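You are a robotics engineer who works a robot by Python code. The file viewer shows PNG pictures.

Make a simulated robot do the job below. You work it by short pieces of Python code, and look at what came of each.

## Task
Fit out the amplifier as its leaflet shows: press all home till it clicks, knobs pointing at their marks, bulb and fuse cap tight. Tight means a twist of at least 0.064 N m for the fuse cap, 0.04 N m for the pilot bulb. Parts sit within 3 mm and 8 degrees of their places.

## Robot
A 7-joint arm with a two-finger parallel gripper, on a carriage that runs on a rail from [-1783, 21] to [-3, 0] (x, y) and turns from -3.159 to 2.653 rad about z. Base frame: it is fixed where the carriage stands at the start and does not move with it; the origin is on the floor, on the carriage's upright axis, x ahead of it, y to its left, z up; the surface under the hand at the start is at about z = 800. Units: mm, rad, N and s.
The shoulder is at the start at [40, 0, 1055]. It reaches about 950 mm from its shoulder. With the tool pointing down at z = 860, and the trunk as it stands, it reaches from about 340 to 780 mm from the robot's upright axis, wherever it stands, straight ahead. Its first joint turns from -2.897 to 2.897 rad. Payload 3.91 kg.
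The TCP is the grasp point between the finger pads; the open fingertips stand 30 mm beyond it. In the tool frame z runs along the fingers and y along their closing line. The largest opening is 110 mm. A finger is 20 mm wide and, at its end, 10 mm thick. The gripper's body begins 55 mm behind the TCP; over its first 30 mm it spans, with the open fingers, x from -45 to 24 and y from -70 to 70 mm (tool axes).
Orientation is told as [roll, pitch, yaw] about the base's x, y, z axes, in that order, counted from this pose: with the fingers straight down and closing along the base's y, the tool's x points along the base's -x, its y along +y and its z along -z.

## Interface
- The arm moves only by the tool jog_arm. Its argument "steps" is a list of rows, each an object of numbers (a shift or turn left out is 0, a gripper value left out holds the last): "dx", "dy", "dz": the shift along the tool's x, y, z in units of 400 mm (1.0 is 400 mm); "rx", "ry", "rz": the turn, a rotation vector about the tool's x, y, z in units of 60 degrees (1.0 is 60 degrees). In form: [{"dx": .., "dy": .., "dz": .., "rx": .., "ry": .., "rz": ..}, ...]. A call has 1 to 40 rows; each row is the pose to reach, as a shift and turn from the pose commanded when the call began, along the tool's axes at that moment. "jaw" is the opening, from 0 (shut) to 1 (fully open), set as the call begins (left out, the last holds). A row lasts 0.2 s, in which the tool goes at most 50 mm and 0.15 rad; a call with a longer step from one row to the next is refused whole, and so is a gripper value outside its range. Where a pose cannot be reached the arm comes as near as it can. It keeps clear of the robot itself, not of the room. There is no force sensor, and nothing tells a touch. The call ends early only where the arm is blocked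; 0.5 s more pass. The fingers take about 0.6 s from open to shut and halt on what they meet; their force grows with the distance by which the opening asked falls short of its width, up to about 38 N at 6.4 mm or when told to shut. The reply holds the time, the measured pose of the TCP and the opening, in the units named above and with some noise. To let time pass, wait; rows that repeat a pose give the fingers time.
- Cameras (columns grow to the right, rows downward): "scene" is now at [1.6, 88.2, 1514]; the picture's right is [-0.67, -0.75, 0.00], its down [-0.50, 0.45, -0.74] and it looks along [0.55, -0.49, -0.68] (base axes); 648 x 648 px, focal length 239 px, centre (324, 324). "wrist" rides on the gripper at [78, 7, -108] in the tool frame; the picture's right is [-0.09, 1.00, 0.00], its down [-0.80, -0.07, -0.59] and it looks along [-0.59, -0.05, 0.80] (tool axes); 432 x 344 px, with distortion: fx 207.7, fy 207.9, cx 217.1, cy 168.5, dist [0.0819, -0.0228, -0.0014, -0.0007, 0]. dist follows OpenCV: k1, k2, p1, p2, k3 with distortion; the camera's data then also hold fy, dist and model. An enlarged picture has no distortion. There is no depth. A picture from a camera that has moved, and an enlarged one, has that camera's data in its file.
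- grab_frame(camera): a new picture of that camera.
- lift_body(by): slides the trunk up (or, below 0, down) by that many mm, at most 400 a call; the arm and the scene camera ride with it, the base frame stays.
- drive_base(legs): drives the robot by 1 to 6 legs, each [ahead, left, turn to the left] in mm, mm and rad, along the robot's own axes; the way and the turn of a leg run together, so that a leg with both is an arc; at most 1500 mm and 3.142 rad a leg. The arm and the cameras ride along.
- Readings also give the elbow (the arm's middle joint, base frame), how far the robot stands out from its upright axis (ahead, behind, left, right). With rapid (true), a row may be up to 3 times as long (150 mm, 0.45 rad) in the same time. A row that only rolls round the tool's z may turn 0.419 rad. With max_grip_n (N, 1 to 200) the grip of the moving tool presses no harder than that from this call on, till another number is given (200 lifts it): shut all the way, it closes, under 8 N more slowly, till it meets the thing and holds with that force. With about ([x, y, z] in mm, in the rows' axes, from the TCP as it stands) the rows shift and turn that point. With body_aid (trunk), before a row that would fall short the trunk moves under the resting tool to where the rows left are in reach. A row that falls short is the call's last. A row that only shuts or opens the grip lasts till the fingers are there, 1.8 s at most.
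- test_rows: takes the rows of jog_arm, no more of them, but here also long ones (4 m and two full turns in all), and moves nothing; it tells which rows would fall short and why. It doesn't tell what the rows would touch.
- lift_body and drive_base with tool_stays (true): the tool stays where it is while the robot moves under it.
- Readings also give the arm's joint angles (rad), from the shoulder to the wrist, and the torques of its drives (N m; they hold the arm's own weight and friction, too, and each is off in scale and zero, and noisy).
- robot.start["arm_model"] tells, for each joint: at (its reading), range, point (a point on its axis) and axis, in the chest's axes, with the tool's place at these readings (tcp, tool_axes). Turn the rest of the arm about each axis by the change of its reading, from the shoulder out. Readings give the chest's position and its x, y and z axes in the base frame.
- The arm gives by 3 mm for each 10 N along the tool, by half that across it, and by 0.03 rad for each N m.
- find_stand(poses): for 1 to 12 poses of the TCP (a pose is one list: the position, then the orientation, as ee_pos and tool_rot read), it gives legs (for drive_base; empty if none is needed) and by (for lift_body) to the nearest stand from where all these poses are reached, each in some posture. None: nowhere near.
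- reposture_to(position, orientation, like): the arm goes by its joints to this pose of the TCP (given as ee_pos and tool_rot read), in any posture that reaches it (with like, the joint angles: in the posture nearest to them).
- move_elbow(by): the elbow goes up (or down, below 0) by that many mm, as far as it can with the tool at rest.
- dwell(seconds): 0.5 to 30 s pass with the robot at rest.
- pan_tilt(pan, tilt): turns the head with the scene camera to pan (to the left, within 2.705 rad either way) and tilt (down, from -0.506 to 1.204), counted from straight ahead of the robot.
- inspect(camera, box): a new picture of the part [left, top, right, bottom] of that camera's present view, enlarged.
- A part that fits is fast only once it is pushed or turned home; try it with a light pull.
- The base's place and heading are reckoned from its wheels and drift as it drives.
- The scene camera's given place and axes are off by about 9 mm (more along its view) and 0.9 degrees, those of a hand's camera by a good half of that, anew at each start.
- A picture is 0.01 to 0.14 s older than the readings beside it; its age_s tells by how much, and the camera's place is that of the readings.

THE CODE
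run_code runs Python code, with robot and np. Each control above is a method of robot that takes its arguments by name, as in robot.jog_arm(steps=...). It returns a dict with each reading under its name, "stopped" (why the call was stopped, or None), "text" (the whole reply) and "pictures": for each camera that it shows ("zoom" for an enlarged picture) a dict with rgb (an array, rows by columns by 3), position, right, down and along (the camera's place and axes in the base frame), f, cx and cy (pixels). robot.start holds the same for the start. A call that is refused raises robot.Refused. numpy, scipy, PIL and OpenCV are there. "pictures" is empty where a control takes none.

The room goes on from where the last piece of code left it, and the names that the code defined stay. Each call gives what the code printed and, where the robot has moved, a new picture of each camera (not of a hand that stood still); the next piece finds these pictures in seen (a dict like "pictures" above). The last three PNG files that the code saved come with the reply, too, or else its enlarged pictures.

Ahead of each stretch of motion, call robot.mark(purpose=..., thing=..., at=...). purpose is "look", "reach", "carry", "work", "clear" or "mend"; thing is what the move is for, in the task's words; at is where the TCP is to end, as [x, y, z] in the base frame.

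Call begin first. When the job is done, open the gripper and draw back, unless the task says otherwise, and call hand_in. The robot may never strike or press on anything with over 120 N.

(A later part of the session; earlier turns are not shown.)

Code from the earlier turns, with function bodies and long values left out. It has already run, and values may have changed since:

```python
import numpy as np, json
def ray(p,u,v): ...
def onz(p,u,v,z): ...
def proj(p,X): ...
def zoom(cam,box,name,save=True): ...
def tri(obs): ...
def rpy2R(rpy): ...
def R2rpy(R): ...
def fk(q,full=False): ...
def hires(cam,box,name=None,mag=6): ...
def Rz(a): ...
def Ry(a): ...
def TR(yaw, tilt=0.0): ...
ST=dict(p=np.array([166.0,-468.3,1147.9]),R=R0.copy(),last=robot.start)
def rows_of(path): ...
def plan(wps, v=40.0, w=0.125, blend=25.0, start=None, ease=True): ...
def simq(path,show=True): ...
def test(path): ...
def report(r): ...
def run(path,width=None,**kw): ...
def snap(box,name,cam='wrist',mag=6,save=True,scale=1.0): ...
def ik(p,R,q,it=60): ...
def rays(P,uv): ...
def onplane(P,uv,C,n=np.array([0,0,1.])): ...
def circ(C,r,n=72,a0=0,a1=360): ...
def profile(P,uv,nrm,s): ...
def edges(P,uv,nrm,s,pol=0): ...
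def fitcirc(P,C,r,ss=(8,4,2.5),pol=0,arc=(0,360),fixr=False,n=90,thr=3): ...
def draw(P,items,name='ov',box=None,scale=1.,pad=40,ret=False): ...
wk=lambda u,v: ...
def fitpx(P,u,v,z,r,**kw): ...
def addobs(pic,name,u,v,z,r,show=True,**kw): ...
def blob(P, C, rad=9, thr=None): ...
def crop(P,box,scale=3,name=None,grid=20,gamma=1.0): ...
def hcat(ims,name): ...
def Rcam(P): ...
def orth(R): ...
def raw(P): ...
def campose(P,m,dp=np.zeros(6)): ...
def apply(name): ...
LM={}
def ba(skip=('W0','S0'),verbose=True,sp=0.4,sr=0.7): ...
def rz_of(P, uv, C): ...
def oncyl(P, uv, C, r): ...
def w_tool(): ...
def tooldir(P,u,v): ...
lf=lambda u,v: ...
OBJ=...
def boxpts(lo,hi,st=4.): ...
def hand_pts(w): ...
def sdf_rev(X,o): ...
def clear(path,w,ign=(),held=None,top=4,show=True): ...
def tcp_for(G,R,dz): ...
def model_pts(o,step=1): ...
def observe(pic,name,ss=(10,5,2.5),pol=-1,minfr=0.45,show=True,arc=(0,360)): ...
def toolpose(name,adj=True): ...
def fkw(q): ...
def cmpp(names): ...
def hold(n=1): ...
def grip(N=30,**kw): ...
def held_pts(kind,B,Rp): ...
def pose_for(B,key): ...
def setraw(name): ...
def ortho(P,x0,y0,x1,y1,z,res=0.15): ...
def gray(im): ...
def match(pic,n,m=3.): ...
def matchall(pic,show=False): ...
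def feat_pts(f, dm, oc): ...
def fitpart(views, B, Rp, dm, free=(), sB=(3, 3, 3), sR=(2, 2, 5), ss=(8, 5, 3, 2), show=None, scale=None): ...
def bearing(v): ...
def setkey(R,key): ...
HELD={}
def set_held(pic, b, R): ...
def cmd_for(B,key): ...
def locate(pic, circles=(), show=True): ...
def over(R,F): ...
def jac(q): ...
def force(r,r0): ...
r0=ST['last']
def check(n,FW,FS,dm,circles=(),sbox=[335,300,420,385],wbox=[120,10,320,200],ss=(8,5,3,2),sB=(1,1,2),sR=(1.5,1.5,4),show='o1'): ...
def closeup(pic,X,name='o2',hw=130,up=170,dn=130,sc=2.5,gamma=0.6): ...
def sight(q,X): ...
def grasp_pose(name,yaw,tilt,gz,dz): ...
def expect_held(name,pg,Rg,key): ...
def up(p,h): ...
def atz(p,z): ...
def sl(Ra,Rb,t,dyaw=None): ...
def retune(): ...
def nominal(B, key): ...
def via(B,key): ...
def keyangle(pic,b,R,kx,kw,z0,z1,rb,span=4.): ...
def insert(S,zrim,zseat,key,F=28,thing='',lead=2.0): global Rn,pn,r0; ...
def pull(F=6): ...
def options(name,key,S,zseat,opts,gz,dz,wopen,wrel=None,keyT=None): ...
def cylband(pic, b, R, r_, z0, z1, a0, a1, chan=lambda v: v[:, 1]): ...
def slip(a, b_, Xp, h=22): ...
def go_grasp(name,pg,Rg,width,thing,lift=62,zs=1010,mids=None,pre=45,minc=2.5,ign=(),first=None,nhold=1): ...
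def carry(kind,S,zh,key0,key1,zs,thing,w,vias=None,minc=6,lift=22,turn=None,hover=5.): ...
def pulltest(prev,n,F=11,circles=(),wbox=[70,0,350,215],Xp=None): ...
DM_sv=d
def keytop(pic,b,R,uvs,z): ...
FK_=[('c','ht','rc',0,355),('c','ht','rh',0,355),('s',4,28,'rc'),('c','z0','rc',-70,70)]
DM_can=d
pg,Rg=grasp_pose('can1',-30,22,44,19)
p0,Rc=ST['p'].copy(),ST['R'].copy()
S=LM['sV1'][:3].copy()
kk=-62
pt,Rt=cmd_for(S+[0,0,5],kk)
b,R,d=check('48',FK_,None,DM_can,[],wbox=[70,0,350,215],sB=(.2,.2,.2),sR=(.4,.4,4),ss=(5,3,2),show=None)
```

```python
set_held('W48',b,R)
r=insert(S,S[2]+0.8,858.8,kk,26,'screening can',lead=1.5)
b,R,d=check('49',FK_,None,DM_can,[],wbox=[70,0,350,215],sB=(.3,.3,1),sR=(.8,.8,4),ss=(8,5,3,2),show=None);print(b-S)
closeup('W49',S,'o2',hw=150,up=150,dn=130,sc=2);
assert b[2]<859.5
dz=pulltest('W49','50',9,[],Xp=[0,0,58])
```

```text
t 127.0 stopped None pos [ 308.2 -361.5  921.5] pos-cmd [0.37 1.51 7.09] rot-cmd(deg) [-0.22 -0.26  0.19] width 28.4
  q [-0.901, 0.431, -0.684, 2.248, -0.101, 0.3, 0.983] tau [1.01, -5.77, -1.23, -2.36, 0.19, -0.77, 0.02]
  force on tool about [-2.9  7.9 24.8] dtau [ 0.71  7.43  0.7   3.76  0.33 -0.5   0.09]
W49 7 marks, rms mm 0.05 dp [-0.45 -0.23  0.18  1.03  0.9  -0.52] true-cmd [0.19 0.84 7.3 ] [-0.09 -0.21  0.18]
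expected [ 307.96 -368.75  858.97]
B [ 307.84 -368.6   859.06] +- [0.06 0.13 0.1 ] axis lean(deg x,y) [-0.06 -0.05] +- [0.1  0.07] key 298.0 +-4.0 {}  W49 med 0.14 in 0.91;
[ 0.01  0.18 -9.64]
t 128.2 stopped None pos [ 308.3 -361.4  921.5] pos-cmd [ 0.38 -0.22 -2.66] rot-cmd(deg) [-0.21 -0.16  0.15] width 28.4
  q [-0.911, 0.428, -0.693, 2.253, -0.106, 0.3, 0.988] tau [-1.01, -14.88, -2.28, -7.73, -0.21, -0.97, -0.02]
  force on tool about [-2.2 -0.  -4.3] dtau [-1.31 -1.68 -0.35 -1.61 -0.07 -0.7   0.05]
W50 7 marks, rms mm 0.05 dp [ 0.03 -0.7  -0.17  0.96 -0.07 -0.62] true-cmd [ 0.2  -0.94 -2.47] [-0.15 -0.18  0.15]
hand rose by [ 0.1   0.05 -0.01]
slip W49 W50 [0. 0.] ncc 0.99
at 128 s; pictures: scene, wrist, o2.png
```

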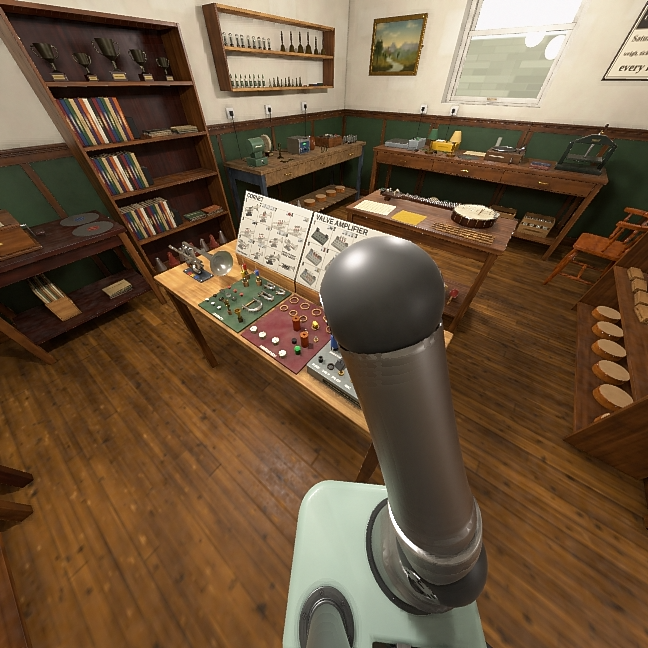

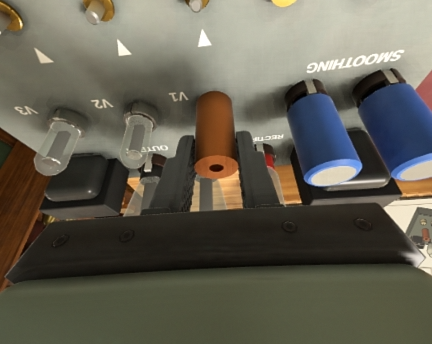

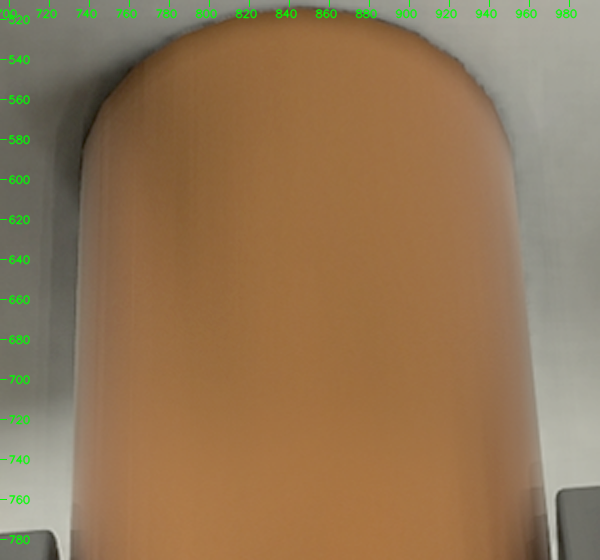

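```python
OBJ['can1']=('can',307.8,-368.7,859.);OFF=np.array([0.2,-0.8,0.5])
def fetch_can(name,yaw,mids,n,circles,thing):
    global b,R,d
    pg,Rg=grasp_pose(name,yaw,5,44,19);p0,Rc=ST['p'].copy(),ST['R'].copy()
    go_grasp(name,pg,Rg,43,thing,first=[(p0-Rc[:,2]*30+[0,0,28],Rc,26)],mids=mids+[(pg+[-25,5,75],Rg)],pre=40,minc=4)
    grip(30)
    snap([70,0,370,215],'W'+n,save=False);locate('W'+n,circles)
    b,R,d=fitpart({'W'+n:FK_},OBJ[name][1:4],np.eye(3),DM_can,sB=(1,1,0.4),sR=(.5,.5,4),ss=(14,8,5,3,2),show='o1')
    set_held('W'+n,b,R)
def carry_can(S,kk,vias,sv,thing):
    pg,Rg=ST['p'].copy(),ST['R'].copy();pt,Rt=nominal(S+[0,0,5.5],kk)
    wps=[(up(pg,22),Rg,20)]+[nominal(B,kk*t) for B,t in vias]+[(up(pt,64),Rt,25),(up(pt,44),Rt,9),(pt,Rt,13)]
    path=plan(wps,w=0.14);simq(path);t=robot.test_rows(steps=rows_of(path))['text'];print(t)
    c=clear(path,30,ign=[('held','mat'),('held','table'),('held','amp'),('held',sv)],held=held_pts('can',HELD['B'],HELD['R']),top=4)
    print([ (p+OFF+R_@HELD['B']-S).round(1) for p,R_ in path[-10:-4]])
    assert c[0][0][0]>=7 and t.startswith('every row')
    robot.mark(purpose='carry',thing=thing,at=pt.tolist());return run(path)
fetch_can('can2',-40,[(np.array([420,-340,990.]),TR(-75,15))],'51',['ringC','ringD','ringO1','ringO2','ringB','knob3'],'second screening can');del OBJ['can2']
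S=LM['sV2'][:3].copy();kk=-30;OFF=np.array([0.4,-0.7,0.])
r=carry_can(S,kk,[([610,-385,895],0.05),([450,-340,945],0.5),([290,-355,945],0.95)],'sv2','second screening can')
b,R,d=check('52',FK_,None,DM_can,[],wbox=[70,0,350,215],sB=(.2,.2,.2),sR=(.4,.4,4),ss=(5,3,2),show=None);print(b-S)
closeup('W52',S,'o2',hw=150,up=150,dn=130,sc=2);
```

```text
rows 17 q end [-0.57  1.05 -0.17  1.01  0.16  1.01  0.09] max err 0.0001 margin [1.84 1.01 1.79 0.32 2.69 0.95 1.98]
every row is in reach
clear [((6.1, 14), ('fingers', 'can2')), ((6.3, 0), ('fingers', 'can1')), ((11.7, 0), ('fingers', 'sv1')), ((17.2, 8), ('fingers', 'cap1'))]
t 132.2 stopped None pos [ 625.3 -391.5  874.9] pos-cmd [-0.44 -0.93  1.17] rot-cmd(deg) [-0.28  0.03 -0.13] width 42.4
  q [-0.559, 1.054, -0.15, 1.0, 0.133, 1.009, 0.108] tau [0.24, -26.97, -1.11, -7.98, 0.0, -0.25, -0.04]
t 133.2 stopped None pos [ 625.3 -391.6  875. ] pos-cmd [-0.44 -1.03  1.27] rot-cmd(deg) [-0.28  0.03 -0.18] width 28.8
  q [-0.559, 1.054, -0.15, 1.0, 0.133, 1.009, 0.108] tau [0.25, -26.61, -0.98, -7.98, -0.04, -0.21, -0.05]
W51 4 marks, rms mm 0.07 dp [ 0.63  0.05 -0.35  1.11  0.55 -0.99] true-cmd [ 0.81 -0.74  0.85] [-0.18  0.07 -0.22]
B [ 627.11 -392.42  811.29] +- [0.08 0.09 0.15] axis lean(deg x,y) [0.31 0.39] +- [0.08 0.08] key 360.0 +-4.0 {}  W51 med 0.22 in 0.93;
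rows 21 q end [-0.4   0.3  -0.39  2.23  0.18  0.55  0.09] max err 0.0001 margin [2.26 1.01 2.14 0.33 2.68 0.94 2.73]
every row is in reach
clear [((6.0, 20), ('fingers', 'sv2')), ((12.1, 7.5), ('held', 'cap1')), ((14.2, 9.5), ('held', 'cap2')), ((18.0, 18.5), ('fingers', 'can1'))]
[array([59.1, 14. , 75.9]), array([29. ,  8.5, 73.8]), array([ 9. ,  2.8, 69.5]), array([ 0.5,  0.1, 62.6]), array([-0. ,  0. , 53.6]), array([-0. ,  0. , 42.9])]
Traceback (most recent call last):
  File "code77", line 21, in <module>
    r=carry_can(S,kk,[([610,-385,895],0.05),([450,-340,945],0.5),([290,-355,945],0.95)],'sv2','second screening can')
  File "code77", line 17, in carry_can
    assert c[0][0][0]>=7 and t.startswith('every row')
           ^^^^^^^^^^^^^^^^^^^^^^^^^^^^^^^^^^^^^^^^^^^
AssertionError
at 133 s; pictures: scene, wrist, o1.png
```

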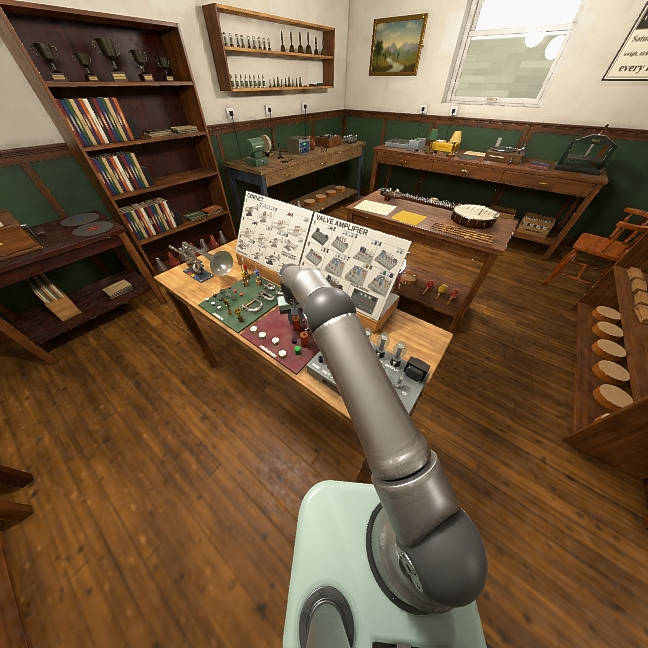

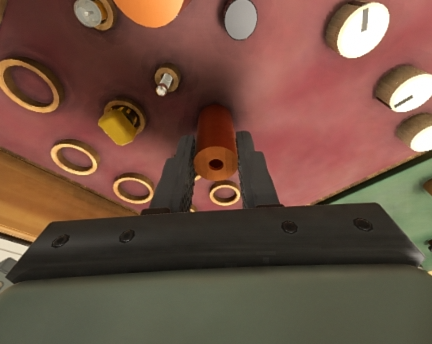

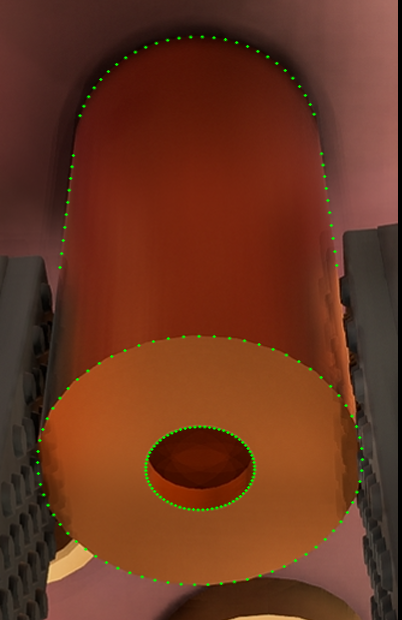

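```python
def carry_can(S,kk,vias,sv,thing):
    pg,Rg=ST['p'].copy(),ST['R'].copy();pt,Rt=nominal(S+[0,0,5.5],kk)
    wps=[(up(pg,22),Rg,20)]+[nominal(B,kk*t) for B,t in vias]+[(up(pt,66),Rt,25),(up(pt,44),Rt,9),(pt,Rt,13)]
    path=plan(wps,w=0.14);simq(path);t=robot.test_rows(steps=rows_of(path))['text'];print(t)
    c=clear(path,30,ign=[('held','mat'),('held','table'),('held','amp'),sv],held=held_pts('can',HELD['B'],HELD['R']),top=4)
    assert c[0][0][0]>=7 and t.startswith('every row')
    robot.mark(purpose='carry',thing=thing,at=pt.tolist());return run(path)
r=carry_can(S,kk,[([610,-385,895],0.05),([450,-340,945],0.5),([290,-355,945],0.95)],'sv2','second screening can')
b,R,d=check('52',FK_,None,DM_can,[],wbox=[70,0,350,215],sB=(.2,.2,.2),sR=(.4,.4,4),ss=(5,3,2),show=None);print(b-S)
closeup('W52',S,'o2',hw=150,up=150,dn=130,sc=2);
```

```text
rows 21 q end [-0.4   0.3  -0.39  2.23  0.18  0.55  0.09] max err 0.0001 margin [2.26 1.01 2.14 0.33 2.68 0.94 2.73]
every row is in reach
clear [((12.1, 7.5), ('held', 'cap1')), ((14.2, 9), ('held', 'cap2')), ((18.0, 18.5), ('fingers', 'can1')), ((23.9, 20), ('fingers', 'sv1'))]
t 137.9 stopped None pos [ 247.5 -367.1  937. ] pos-cmd [ 0.55 -0.88 -0.51] rot-cmd(deg) [-0.17 -0.16  0.07] width 28.8
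  q [-0.387, 0.298, -0.377, 2.232, 0.182, 0.546, 0.086] tau [0.52, -12.68, -0.93, -5.94, 0.04, -0.28, -0.06]
W52 6 marks, rms mm 0.03 dp [ 0.43 -0.08  0.14 -0.21 -0.22  0.2 ] true-cmd [ 0.37 -1.09 -0.16] [-0.18 -0.22  0.15]
expected [ 248.   -368.55  874.06]
B [ 248.   -368.47  874.1 ] +- [0.06 0.08 0.12] axis lean(deg x,y) [-0.23  0.15] +- [0.08 0.07] key 330.2 +-4.0 {}  W52 med 0.13 in 0.94;
[ 0.21 -0.51  5.38]
at 138 s; pictures: scene, wrist, o2.png
```

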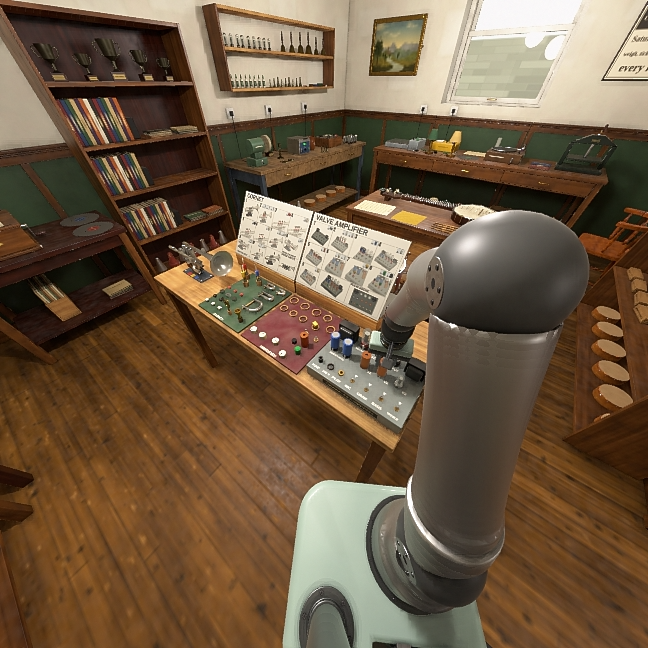

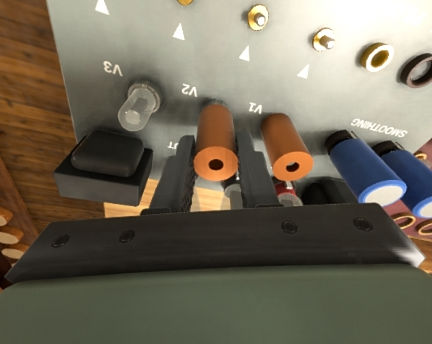

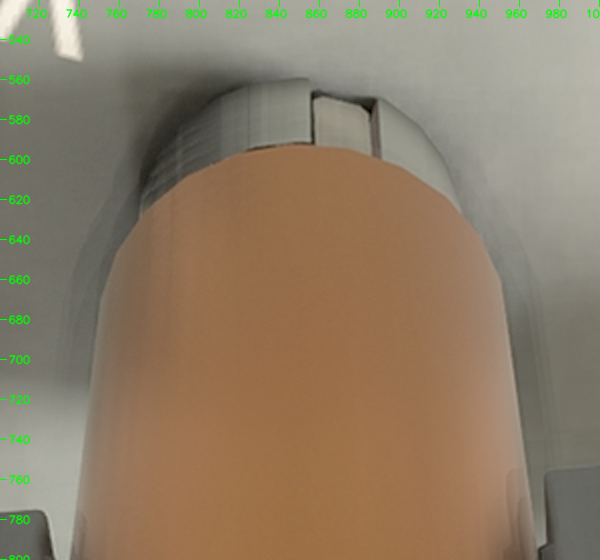

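```python
set_held('W52',b,R)
r=insert(S,S[2]+0.8,859.0,kk,26,'second screening can',lead=1.5)
b,R,d=check('53',FK_,None,DM_can,[],wbox=[70,0,350,215],sB=(.3,.3,1),sR=(.8,.8,4),ss=(8,5,3,2),show=None);print(b-S)
assert b[2]<859.5
dz=pulltest('W53','54',9,[],Xp=[0,0,58]);assert dz<0.6
OBJ['can2']=('can',247.8,-368.0,859.);OFF=np.array([0.4,-0.8,0.5])
fetch_can('can3',-60,[(np.array([330,-345,985.]),TR(-68,5))],'55',['ringA','ringC','ringD','ringO1','ringO2','ringB','knob3','knob4'],'third screening can');del OBJ['can3']
S=LM['sV3'][:3].copy();kk=-12;OFF=np.array([1.0,-1.1,-0.2])
r=carry_can(S,kk,[([535,-343,895],0.05),([430,-325,945],0.4),([235,-350,945],0.95)],'sv3','third screening can')
b,R,d=check('56',FK_,None,DM_can,[],wbox=[70,0,350,215],sB=(.2,.2,.2),sR=(.4,.4,4),ss=(5,3,2),show=None);print(b-S)
closeup('W56',S,'o2',hw=150,up=150,dn=130,sc=2);
```

```text
t 139.5 stopped None pos [ 246.4 -367.4  922.6] pos-cmd [-0.72 -1.22  7.95] rot-cmd(deg) [-0.   -0.09 -0.36] width 28.8
  q [-0.372, 0.339, -0.361, 2.236, 0.206, 0.515, 0.077] tau [0.33, -5.79, 0.09, -2.8, 0.14, -0.96, -0.01]
  force on tool about [-2.9  3.6 20.4] dtau [-0.19  6.89  1.02  3.14  0.1  -0.68  0.05]
W53 6 marks, rms mm 0.02 dp [ 0.38  0.68  0.24  0.17 -0.2   0.31] true-cmd [ 0.35 -0.45  7.34] [ 0.05 -0.14 -0.28]
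expected [ 247.8  -367.38  858.73]
B [ 247.82 -367.41  858.84] +- [0.07 0.1  0.15] axis lean(deg x,y) [ 0.04 -0.14] +- [0.09 0.07] key 329.6 +-4.0 {}  W53 med 0.15 in 0.95;
[ 0.03  0.56 -9.88]
t 140.7 stopped None pos [ 246.4 -366.5  925.3] pos-cmd [-0.56 -0.73  0.19] rot-cmd(deg) [ 0.12 -0.1  -0.24] width 28.8
  q [-0.375, 0.33, -0.363, 2.234, 0.199, 0.524, 0.08] tau [-0.07, -13.76, -1.07, -5.8, -0.07, -0.27, -0.03]
  force on tool about [ 0.2 -0.9 -2.4] dtau [-0.59 -1.08 -0.14  0.14 -0.11  0.01  0.03]
W54 6 marks, rms mm 0.03 dp [ 0.76 -0.46 -0.72 -0.2  -0.5  -0.6 ] true-cmd [ 0.93 -1.74 -0.78] [ 0.08 -0.13 -0.2 ]
hand rose by [ 0.42 -0.87  2.34]
slip W53 W54 [-0.22 -2.07] ncc 0.98
Traceback (most recent call last):
  File "code79", line 6, in <module>
    dz=pulltest('W53','54',9,[],Xp=[0,0,58]);assert dz<0.6
                                                    ^^^^^^
AssertionError
at 141 s; pictures: scene, wrist, 1464_zoom.png, 1465_zoom.png, 1466_zoom.png
```

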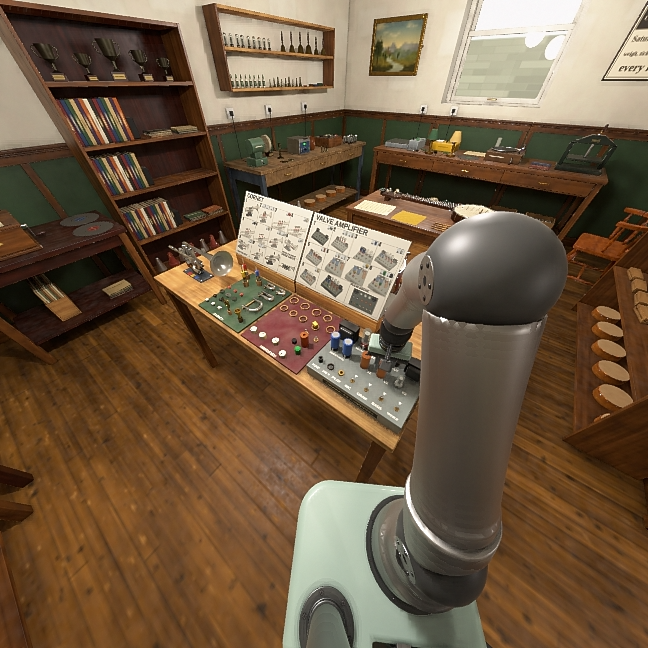

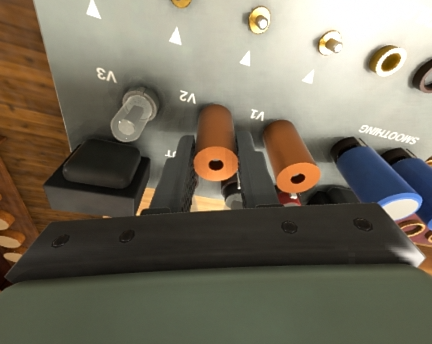

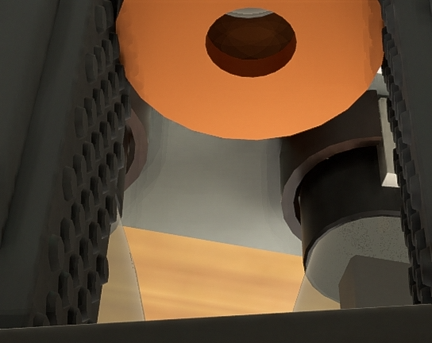

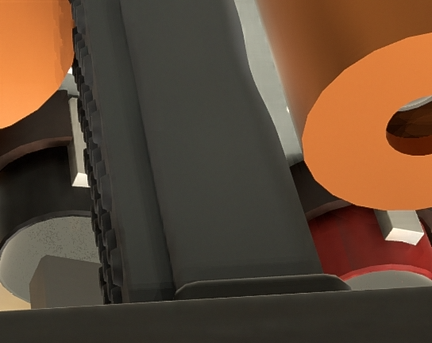

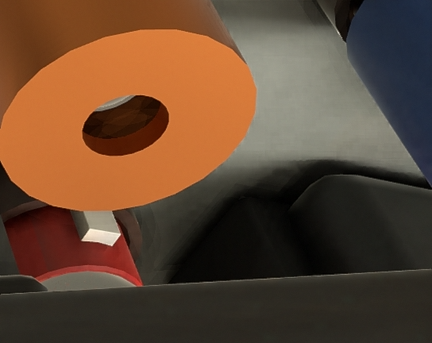

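```python
b2,R2,d=fitpart({'W54':FK_},b,R,DM_can,sB=(1,1,2),sR=(1,1,4),ss=(10,5,3,2));print(b2-b)
snap([340,335,425,420],'S54',cam='scene',save=False);locate('S54')
hcat([closeup('W53',S,None,hw=150,up=150,dn=430,sc=1.2),closeup('W54',S,None,hw=150,up=150,dn=430,sc=1.2),closeup('S54',S+[30,0,10],None,hw=110,up=110,dn=70,sc=3.6)],'o2')
```

```text
B [ 248.22 -368.39  859.1 ] +- [0.09 0.17 0.33] axis lean(deg x,y) [-0.18  0.73] +- [0.2  0.12] key 329.6 +-4.0 {}  W54 med 0.61 in 0.39;
[ 0.4  -0.99  0.26]
S54 12 marks, rms mm 0.02 dp [-0.04  0.04  0.01 -0.   -0.03  0.1 ]
at 141 s; pictures: o2.png
```

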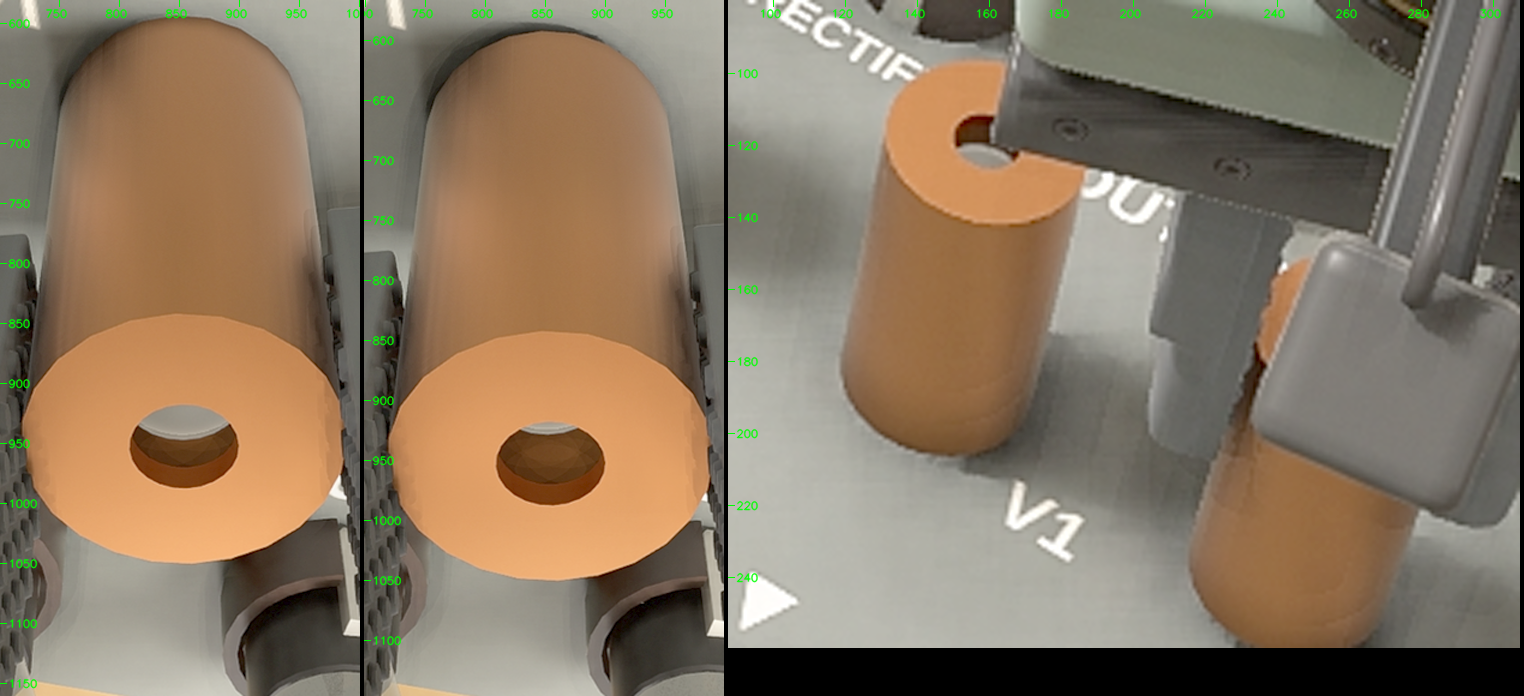

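```python
pt,Rt=cmd_for(S+[0,0,4.5],kk)
robot.mark(purpose='mend',thing='second screening can',at=pt.tolist())
r=run(plan([(pt,Rt,8)]))
b,R,d=check('55',FK_,None,DM_can,[],wbox=[70,0,350,215],sB=(.2,.2,.2),sR=(.4,.4,4),ss=(5,3,2),show=None);print(b-S)
closeup('W55',S,'o2',hw=150,up=150,dn=130,sc=2);
```

```text
t 141.6 stopped None pos [ 247.  -366.1  935.9] pos-cmd [-0.   -0.22 -0.74] rot-cmd(deg) [ 0.12 -0.1  -0.24] width 28.8
  q [-0.386, 0.304, -0.375, 2.231, 0.18, 0.552, 0.098] tau [-0.05, -12.58, -0.98, -6.21, -0.04, -0.17, -0.04]
W55 6 marks, rms mm 0.03 dp [ 0.42 -0.34 -0.44 -0.25 -0.21  0.24] true-cmd [ 0.24 -0.58 -1.48] [ 0.1  -0.14 -0.22]
expected [ 247.58 -367.15  871.9 ]
B [ 247.57 -367.13  871.99] +- [0.06 0.08 0.12] axis lean(deg x,y) [ 0.07 -0.28] +- [0.08 0.07] key 329.6 +-4.0 {}  W55 med 0.14 in 0.95;
[-0.22  0.83  3.27]
at 142 s; pictures: scene, wrist, o2.png
```

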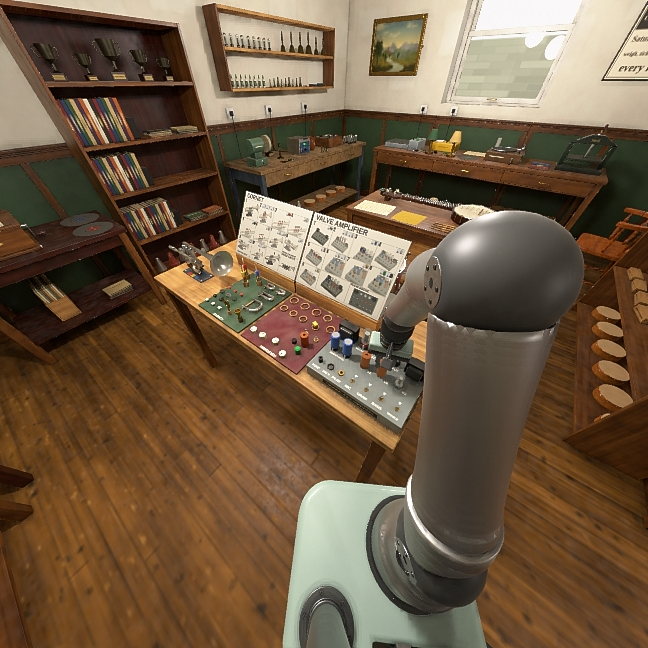

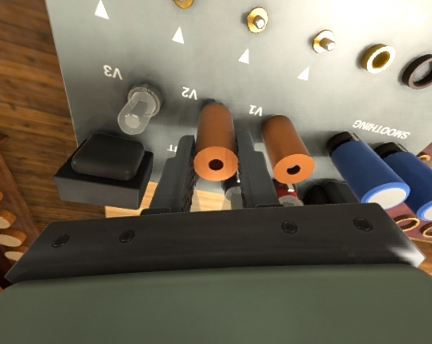

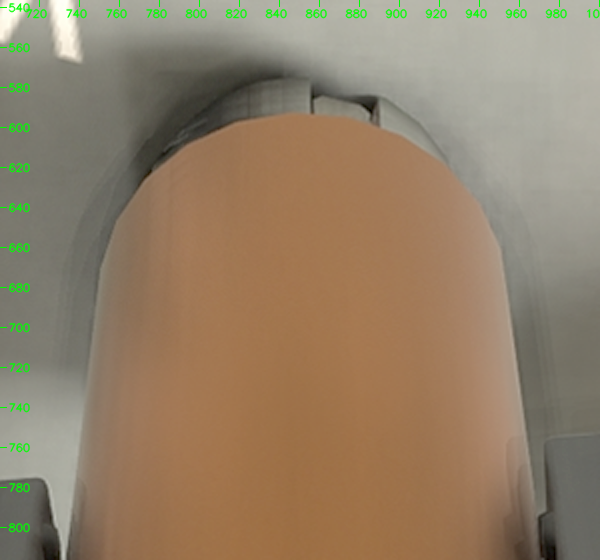

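```python
S2=S+[0.1,-0.6,0]
r=insert(S2,S[2]+0.8,859.0,kk,35,'second screening can',lead=1.5)
b,R,d=check('56',FK_,None,DM_can,[],wbox=[70,0,350,215],sB=(.3,.3,1),sR=(.8,.8,4),ss=(8,5,3,2),show=None);print(b-S)
assert b[2]<859.5
dz=pulltest('W56','57',9,[],Xp=[0,14,58])
closeup('W57',S,'o2',hw=150,up=150,dn=130,sc=2);
```

```text
t 143.4 stopped None pos [ 247.5 -368.5  921.4] pos-cmd [ 0.24 -1.61  9.44] rot-cmd(deg) [-0.15 -0.2  -0.29] width 28.5
  q [-0.368, 0.339, -0.356, 2.236, 0.206, 0.508, 0.079] tau [0.26, -3.35, 0.48, -0.55, 0.16, -0.62, -0.09]
  force on tool about [-2.1  2.9 27. ] dtau [ 0.31  9.23  1.46  5.66  0.2  -0.45 -0.05]
W56 6 marks, rms mm 0.03 dp [ 0.46  0.75  0.41  0.16 -0.12  0.15] true-cmd [ 0.73 -0.37  9.57] [-0.17 -0.26 -0.31]
expected [ 248.45 -368.24  858.28]
B [ 248.33 -367.97  858.8 ] +- [0.07 0.1  0.15] axis lean(deg x,y) [ 0.07 -0.19] +- [0.09 0.08] key 329.5 +-4.0 {}  W56 med 0.15 in 0.93;
[ 0.54 -0.01 -9.92]
t 144.8 stopped None pos [ 247.1 -366.2  925.6] pos-cmd [0.04 0.17 0.49] rot-cmd(deg) [ 0.09 -0.18 -0.12] width 28.5
  q [-0.407, 0.33, -0.4, 2.236, 0.222, 0.527, 0.061] tau [-0.14, -12.94, -1.21, -6.09, -0.12, -0.19, -0.03]
  force on tool about [ 0.4 -0.1 -0.8] dtau [-0.09 -0.36 -0.23  0.12 -0.08 -0.02  0.01]
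W57 6 marks, rms mm 0.03 dp [ 0.74 -0.78 -0.07 -0.45 -0.77 -1.38] true-cmd [ 0.19 -0.75  0.3 ] [ 0.01 -0.19 -0.24]
hand rose by [-0.74  0.13  3.88]
slip W56 W57 [0. 0.] ncc 1.00
at 145 s; pictures: scene, wrist, o2.png
```

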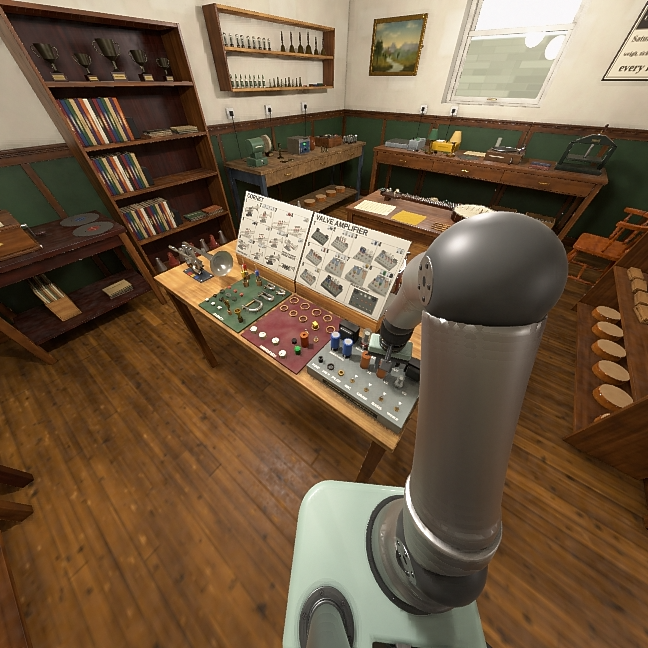

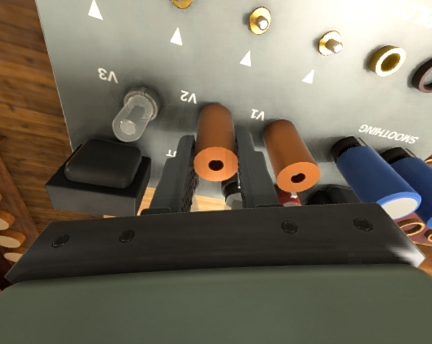

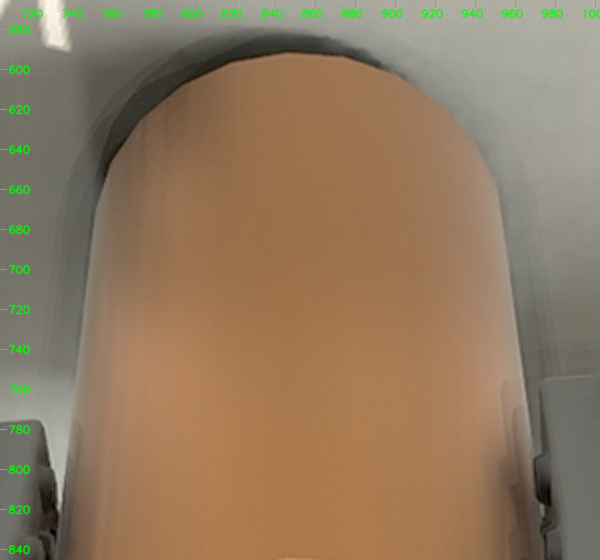

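```python
pt,Rt=cmd_for(np.r_[S[:2]+[-0.1,-0.5],864.5],kk)
robot.mark(purpose='mend',thing='second screening can',at=pt.tolist())
r=run(plan([(up(pt,32),Rt,12),(up(pt,32.1),Rt,0.1),(up(pt,8),Rt,10),(pt,Rt,4)]))
b,R,d=check('58',FK_,None,DM_can,[],wbox=[70,0,350,215],sB=(.3,.3,.6),sR=(.4,.4,4),ss=(5,3,2),show=None);print(b-S);force(r,r0)
closeup('W58',S,'o2',hw=150,up=150,dn=130,sc=2);
```

```text
t 147.2 stopped None pos [ 246.8 -367.7  929.4] pos-cmd [-0.1  -1.32  1.48] rot-cmd(deg) [ 0.11 -0.05 -0.07] width 28.5
  q [-0.405, 0.323, -0.4, 2.232, 0.213, 0.536, 0.068] tau [0.69, -12.55, -0.67, -5.82, 0.03, -0.25, -0.08]
W58 6 marks, rms mm 0.03 dp [ 0.59  0.06  0.05 -0.12 -0.41 -0.46] true-cmd [ 0.23 -1.07  0.8 ] [ 0.06 -0.15 -0.23]
expected [ 247.47 -368.18  865.46]
B [ 247.4  -367.86  866.01] +- [0.06 0.1  0.15] axis lean(deg x,y) [ 0.15 -0.45] +- [0.08 0.07] key 329.6 +-4.0 {}  W58 med 0.14 in 0.94;
[-0.39  0.1  -2.71]
  force on tool about [0.3 0.3 0.8] dtau [ 0.74  0.03  0.31  0.39  0.07 -0.08 -0.04]
at 147 s; pictures: scene, wrist, o2.png
```

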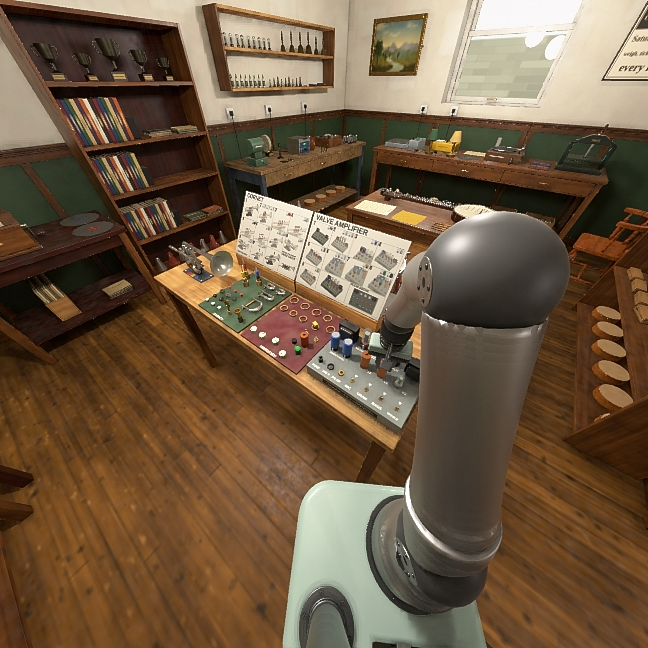

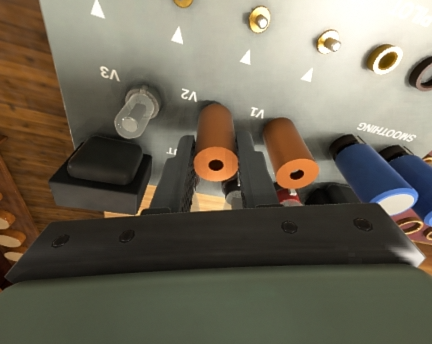

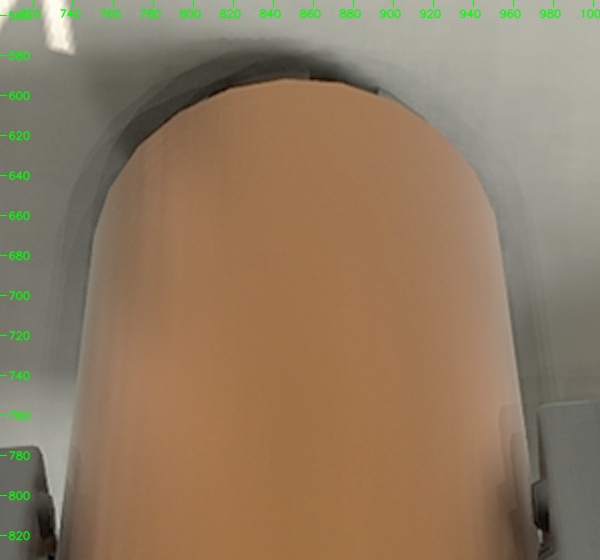

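```python
set_held('W58',b,R);r0=ST['last']
pn,Rn=cmd_for(np.r_[S[:2]+[-0.1,0],859.0],kk+(-0.4))
robot.mark(purpose='work',thing='second screening can',at=pn.tolist())
r=run(plan([(up(pn,4),Rn,1.5),(pn,Rn,1.5)]));force(r,r0)
b,R,d=check('59',FK_,None,DM_can,[],wbox=[70,0,350,215],sB=(.3,.3,.6),sR=(.4,.4,4),ss=(5,3,2),show=None);print(b-S)
closeup('W59',S,'o2',hw=150,up=150,dn=130,sc=1.5);
```

```text
t 148.8 stopped None pos [ 247.4 -367.   922.2] pos-cmd [ 0.37 -1.01  1.3 ] rot-cmd(deg) [-0.26  0.17 -0.24] width 28.5
  q [-0.408, 0.335, -0.396, 2.244, 0.213, 0.503, 0.073] tau [-0.43, -11.74, -0.76, -5.46, 0.01, -0.2, -0.04]
  force on tool about [-0.8 -0.4  1.9] dtau [-1.12  0.81 -0.09  0.36 -0.02  0.05  0.04]
W59 6 marks, rms mm 0.02 dp [ 0.23  0.02 -0.29 -0.06 -0.03  0.47] true-cmd [ 0.22 -0.57  0.8 ] [-0.23  0.11 -0.19]
expected [ 247.4 -367.8  859. ]
B [ 247.4  -367.76  859.06] +- [0.07 0.1  0.15] axis lean(deg x,y) [0.25 0.3 ] +- [0.09 0.08] key 329.6 +-4.0 {}  W59 med 0.14 in 0.93;
[-0.39  0.2  -9.66]
at 149 s; pictures: scene, wrist, o2.png
```

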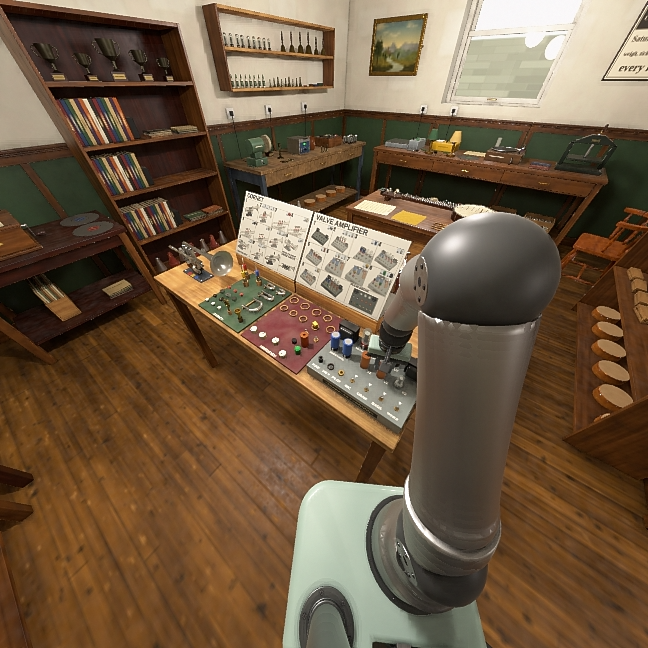

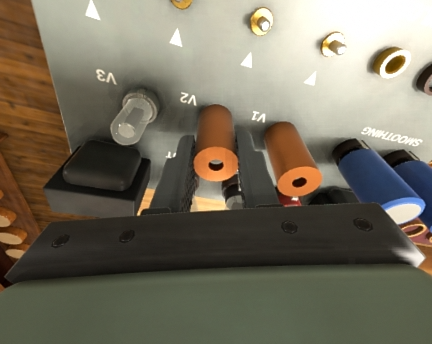

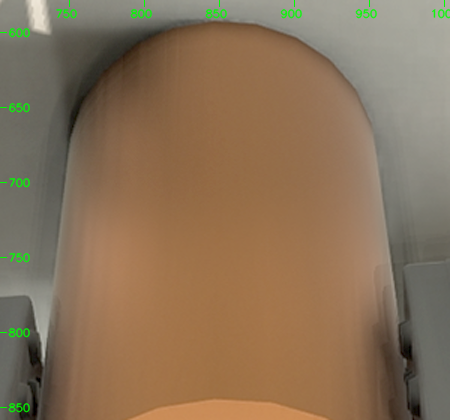

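```python
r=run(plan([(pn+over(Rn,11),Rn,1.5)]));force(r,r0)
b,R,d=check('60',FK_,None,DM_can,[],wbox=[70,0,350,215],sB=(.3,.3,.6),sR=(.4,.4,4),ss=(5,3,2),show=None);print(b-S)
if abs(b[0]-S[0])>0.2:
    r=run(plan([(pn+over(Rn,24),Rn,1.5)]));force(r,r0)
    b,R,d=check('61',FK_,None,DM_can,[],wbox=[70,0,350,215],sB=(.3,.3,.6),sR=(.4,.4,4),ss=(5,3,2),show=None);print(b-S)
c1,R1,_=fitpart({'W59':FK_[:2]+[FK_[3]]},[307.84,-368.6,859.],np.eye(3),DM_can,sB=(1,1,1),sR=(1,1,4),ss=(8,5,3,2),show='o1');print('can1',c1-LM['sV1'][:3])
```

```text
t 149.9 stopped None pos [ 247.5 -367.2  922.2] pos-cmd [ 0.42 -1.07  4.59] rot-cmd(deg) [-0.   -0.04 -0.1 ] width 28.5
  q [-0.401, 0.337, -0.391, 2.241, 0.218, 0.508, 0.065] tau [-0.13, -10.18, -0.84, -4.96, 0.04, -0.67, 0.0]
  force on tool about [-1.5  1.9  7.3] dtau [-0.82  2.37 -0.17  0.86  0.01 -0.42  0.08]
W60 6 marks, rms mm 0.03 dp [ 0.37  0.14 -0.3   0.06 -0.67 -0.46] true-cmd [ 0.39 -0.55  3.86] [ 0.01 -0.   -0.13]
expected [ 247.75 -367.66  858.77]
B [ 247.74 -367.62  858.83] +- [0.07 0.1  0.15] axis lean(deg x,y) [0.15 0.07] +- [0.09 0.07] key 329.7 +-4.0 {}  W60 med 0.15 in 0.94;
[-0.05  0.34 -9.89]
B [ 307.77 -368.65  859.19] +- [0.12 0.12 0.15] axis lean(deg x,y) [-0.04  0.01] +- [0.1 0.1] key 0.0 +-4.0 {}  W59 med 0.16 in 0.96;
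can1 [-0.06  0.13 -9.51]
at 150 s; pictures: scene, wrist, o1.png
```

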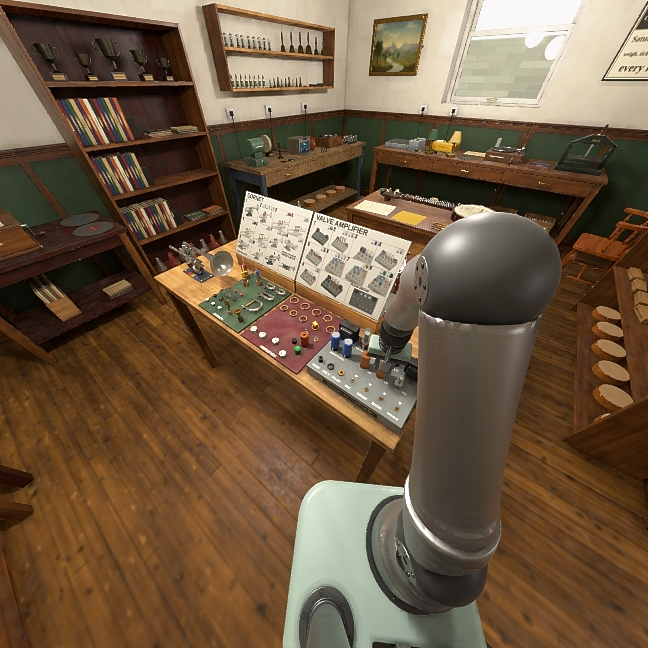

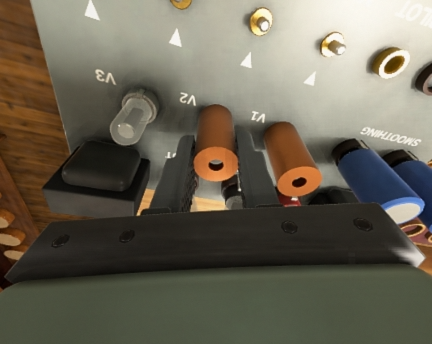

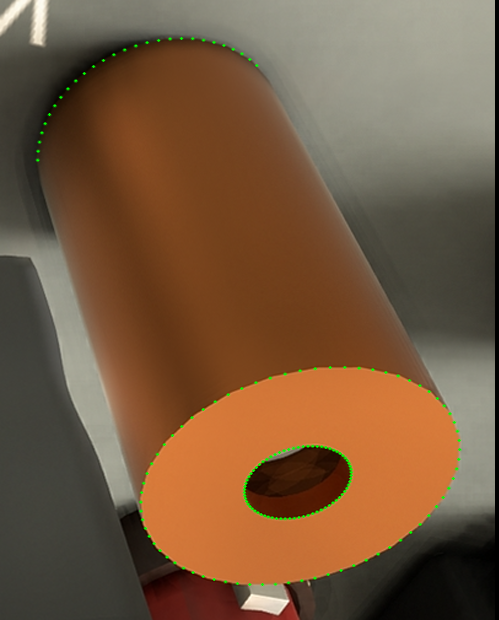

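```python
FVa=[('c','hb','rg',-65,65),('c','hb','rd',105,150),('c','hb','rd',210,255),('c','zm','rm',0,355),('s',18,38,'rs')]
for nm,s,pics in [('sv1','sV1',['W47']),('sv2','sV2',['W38','W40','W43','W47','W48']),('sv2','sV2',['W47']),('sv3','sV3',['W43','W47','W48','W52','W59']),('sv3','sV3',['W47'])]:
    bb,RR,_=fitpart({p:FVa for p in pics},np.r_[LM[s][:2],858.3],np.eye(3),DM_sv,sB=(1,1,1),sR=(1.5,1.5,4),ss=(6,4,3,2));print('   ',nm,bb-LM[s][:3]*[1,1,0])
hcat([closeup('W47',LM[s][:3],None,hw=110,up=110,dn=230,sc=2.2) for s in ['sV1','sV2','sV3']],'o1')
```

```text
B [ 307.74 -369.17  858.65] +- [0.12 0.38 0.7 ] axis lean(deg x,y) [ 0.14 -0.14] +- [0.27 0.2 ] key 0.0 +-4.0 {}  W47 med 0.40 in 0.55;
    sv1 [ -0.1   -0.39 858.65]
B [ 247.82 -368.26  858.65] +- [0.06 0.05 0.03] axis lean(deg x,y) [0.13 0.08] +- [0.08 0.09] key 360.0 +-4.0 {}  W38 med 0.42 in 0.80; W40 med 0.42 in 0.76; W43 med 0.34 in 0.81; W47 med 0.43 in 0.90; W48 med 0.42 in 0.79;
    sv2 [  0.03  -0.29 858.65]
B [ 247.86 -368.1   859.01] +- [0.19 0.28 0.48] axis lean(deg x,y) [0.29 0.22] +- [0.22 0.19] key 360.0 +-4.0 {}  W47 med 0.33 in 0.88;
    sv2 [  0.07  -0.14 859.01]
B [ 187.85 -367.22  858.78] +- [0.06 0.06 0.04] axis lean(deg x,y) [-0.5   0.18] +- [0.1 0.1] key 360.0 +-4.0 {}  W43 med 0.37 in 0.80; W47 med 0.48 in 0.73; W48 med 0.99 in 0.27; W52 med 0.37 in 0.76; W59 med 0.42 in 0.81;
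    sv3 [  0.1   -0.01 858.78]
B [ 187.66 -367.28  858.55] +- [0.33 0.28 0.51] axis lean(deg x,y) [-0.45  0.13] +- [0.29 0.31] key 0.0 +-4.0 {}  W47 med 0.44 in 0.73;
    sv3 [ -0.09  -0.07 858.55]
at 150 s; pictures: o1.png
```

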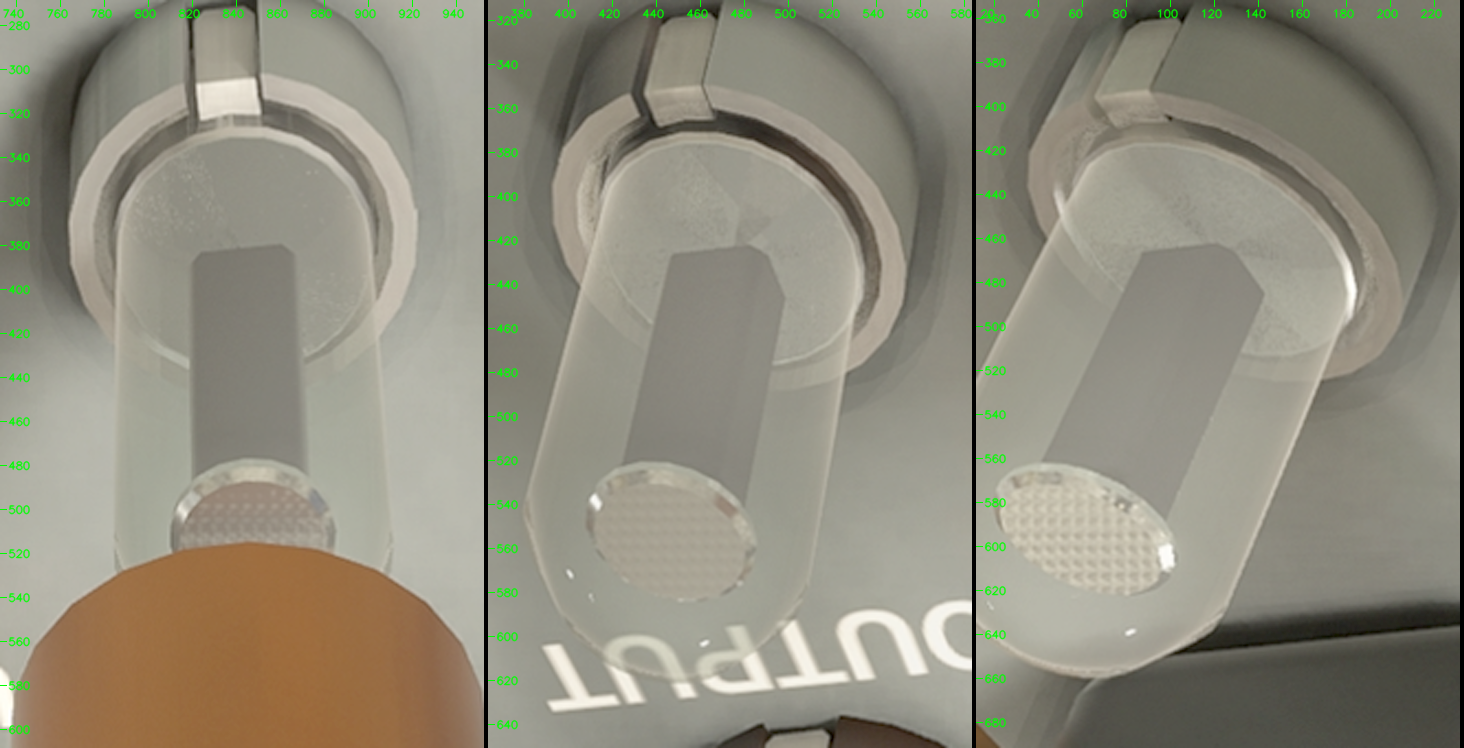

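```python
r=run(plan([(pn+over(Rn,19),Rn,1.5)]));force(r,r0)
b,R,d=check('61',FK_,None,DM_can,[],wbox=[70,0,350,215],sB=(.3,.3,.6),sR=(.4,.4,4),ss=(5,3,2),show=None);print(b-S)
r=run(plan([(pn+over(Rn,-6),Rn,2)]));force(r,r0)
b,R,d=check('62',FK_,None,DM_can,[],wbox=[70,0,350,215],sB=(.3,.3,.6),sR=(.4,.4,4),ss=(5,3,2),show=None);print(b-S)
closeup('W62',S,'o2',hw=150,up=150,dn=130,sc=1.5);
```

```text
t 150.9 stopped None pos [ 247.4 -367.3  922.1] pos-cmd [ 0.28 -1.07  6.88] rot-cmd(deg) [ 0.04 -0.15 -0.09] width 28.5
  q [-0.398, 0.337, -0.389, 2.241, 0.222, 0.506, 0.061] tau [-0.08, -7.33, 0.29, -3.88, 0.17, -0.75, -0.07]
  force on tool about [-3.2  2.7 15.4] dtau [-0.77  5.22  0.96  1.94  0.14 -0.5   0.01]
W61 6 marks, rms mm 0.03 dp [ 0.15 -0.02 -0.51 -0.17  0.17  0.05] true-cmd [ 0.27 -0.62  6.21] [ 0.02 -0.13 -0.11]
expected [ 247.8  -367.82  858.73]
B [ 247.76 -367.7   858.8 ] +- [0.07 0.1  0.15] axis lean(deg x,y) [ 0.05 -0.01] +- [0.08 0.07] key 329.7 +-4.0 {}  W61 med 0.13 in 0.93;
[-0.03  0.26 -9.92]
t 152.6 stopped None pos [ 248.5 -366.6  923.6] pos-cmd [ 1.5  -0.69  0.91] rot-cmd(deg) [-0.   -0.04 -0.1 ] width 28.5
  q [-0.403, 0.335, -0.393, 2.239, 0.215, 0.511, 0.068] tau [0.14, -14.11, -1.13, -6.04, 0.03, -0.48, -0.08]
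  force on tool about [-0.1 -0.1 -3.1] dtau [-0.55 -1.56 -0.46 -0.22  0.   -0.23  0.  ]
W62 6 marks, rms mm 0.03 dp [ 0.14 -0.29 -0.57 -0.16 -0.1  -0.47] true-cmd [ 0.95 -1.41  0.  ] [-0.05 -0.   -0.12]
expected [ 248.22 -368.37  859.99]
B [ 248.19 -368.24  860.05] +- [0.06 0.1  0.14] axis lean(deg x,y) [0.16 0.03] +- [0.09 0.07] key 329.7 +-4.0 {}  W62 med 0.13 in 0.93;
[ 0.4  -0.27 -8.67]
at 153 s; pictures: scene, wrist, o2.png
```

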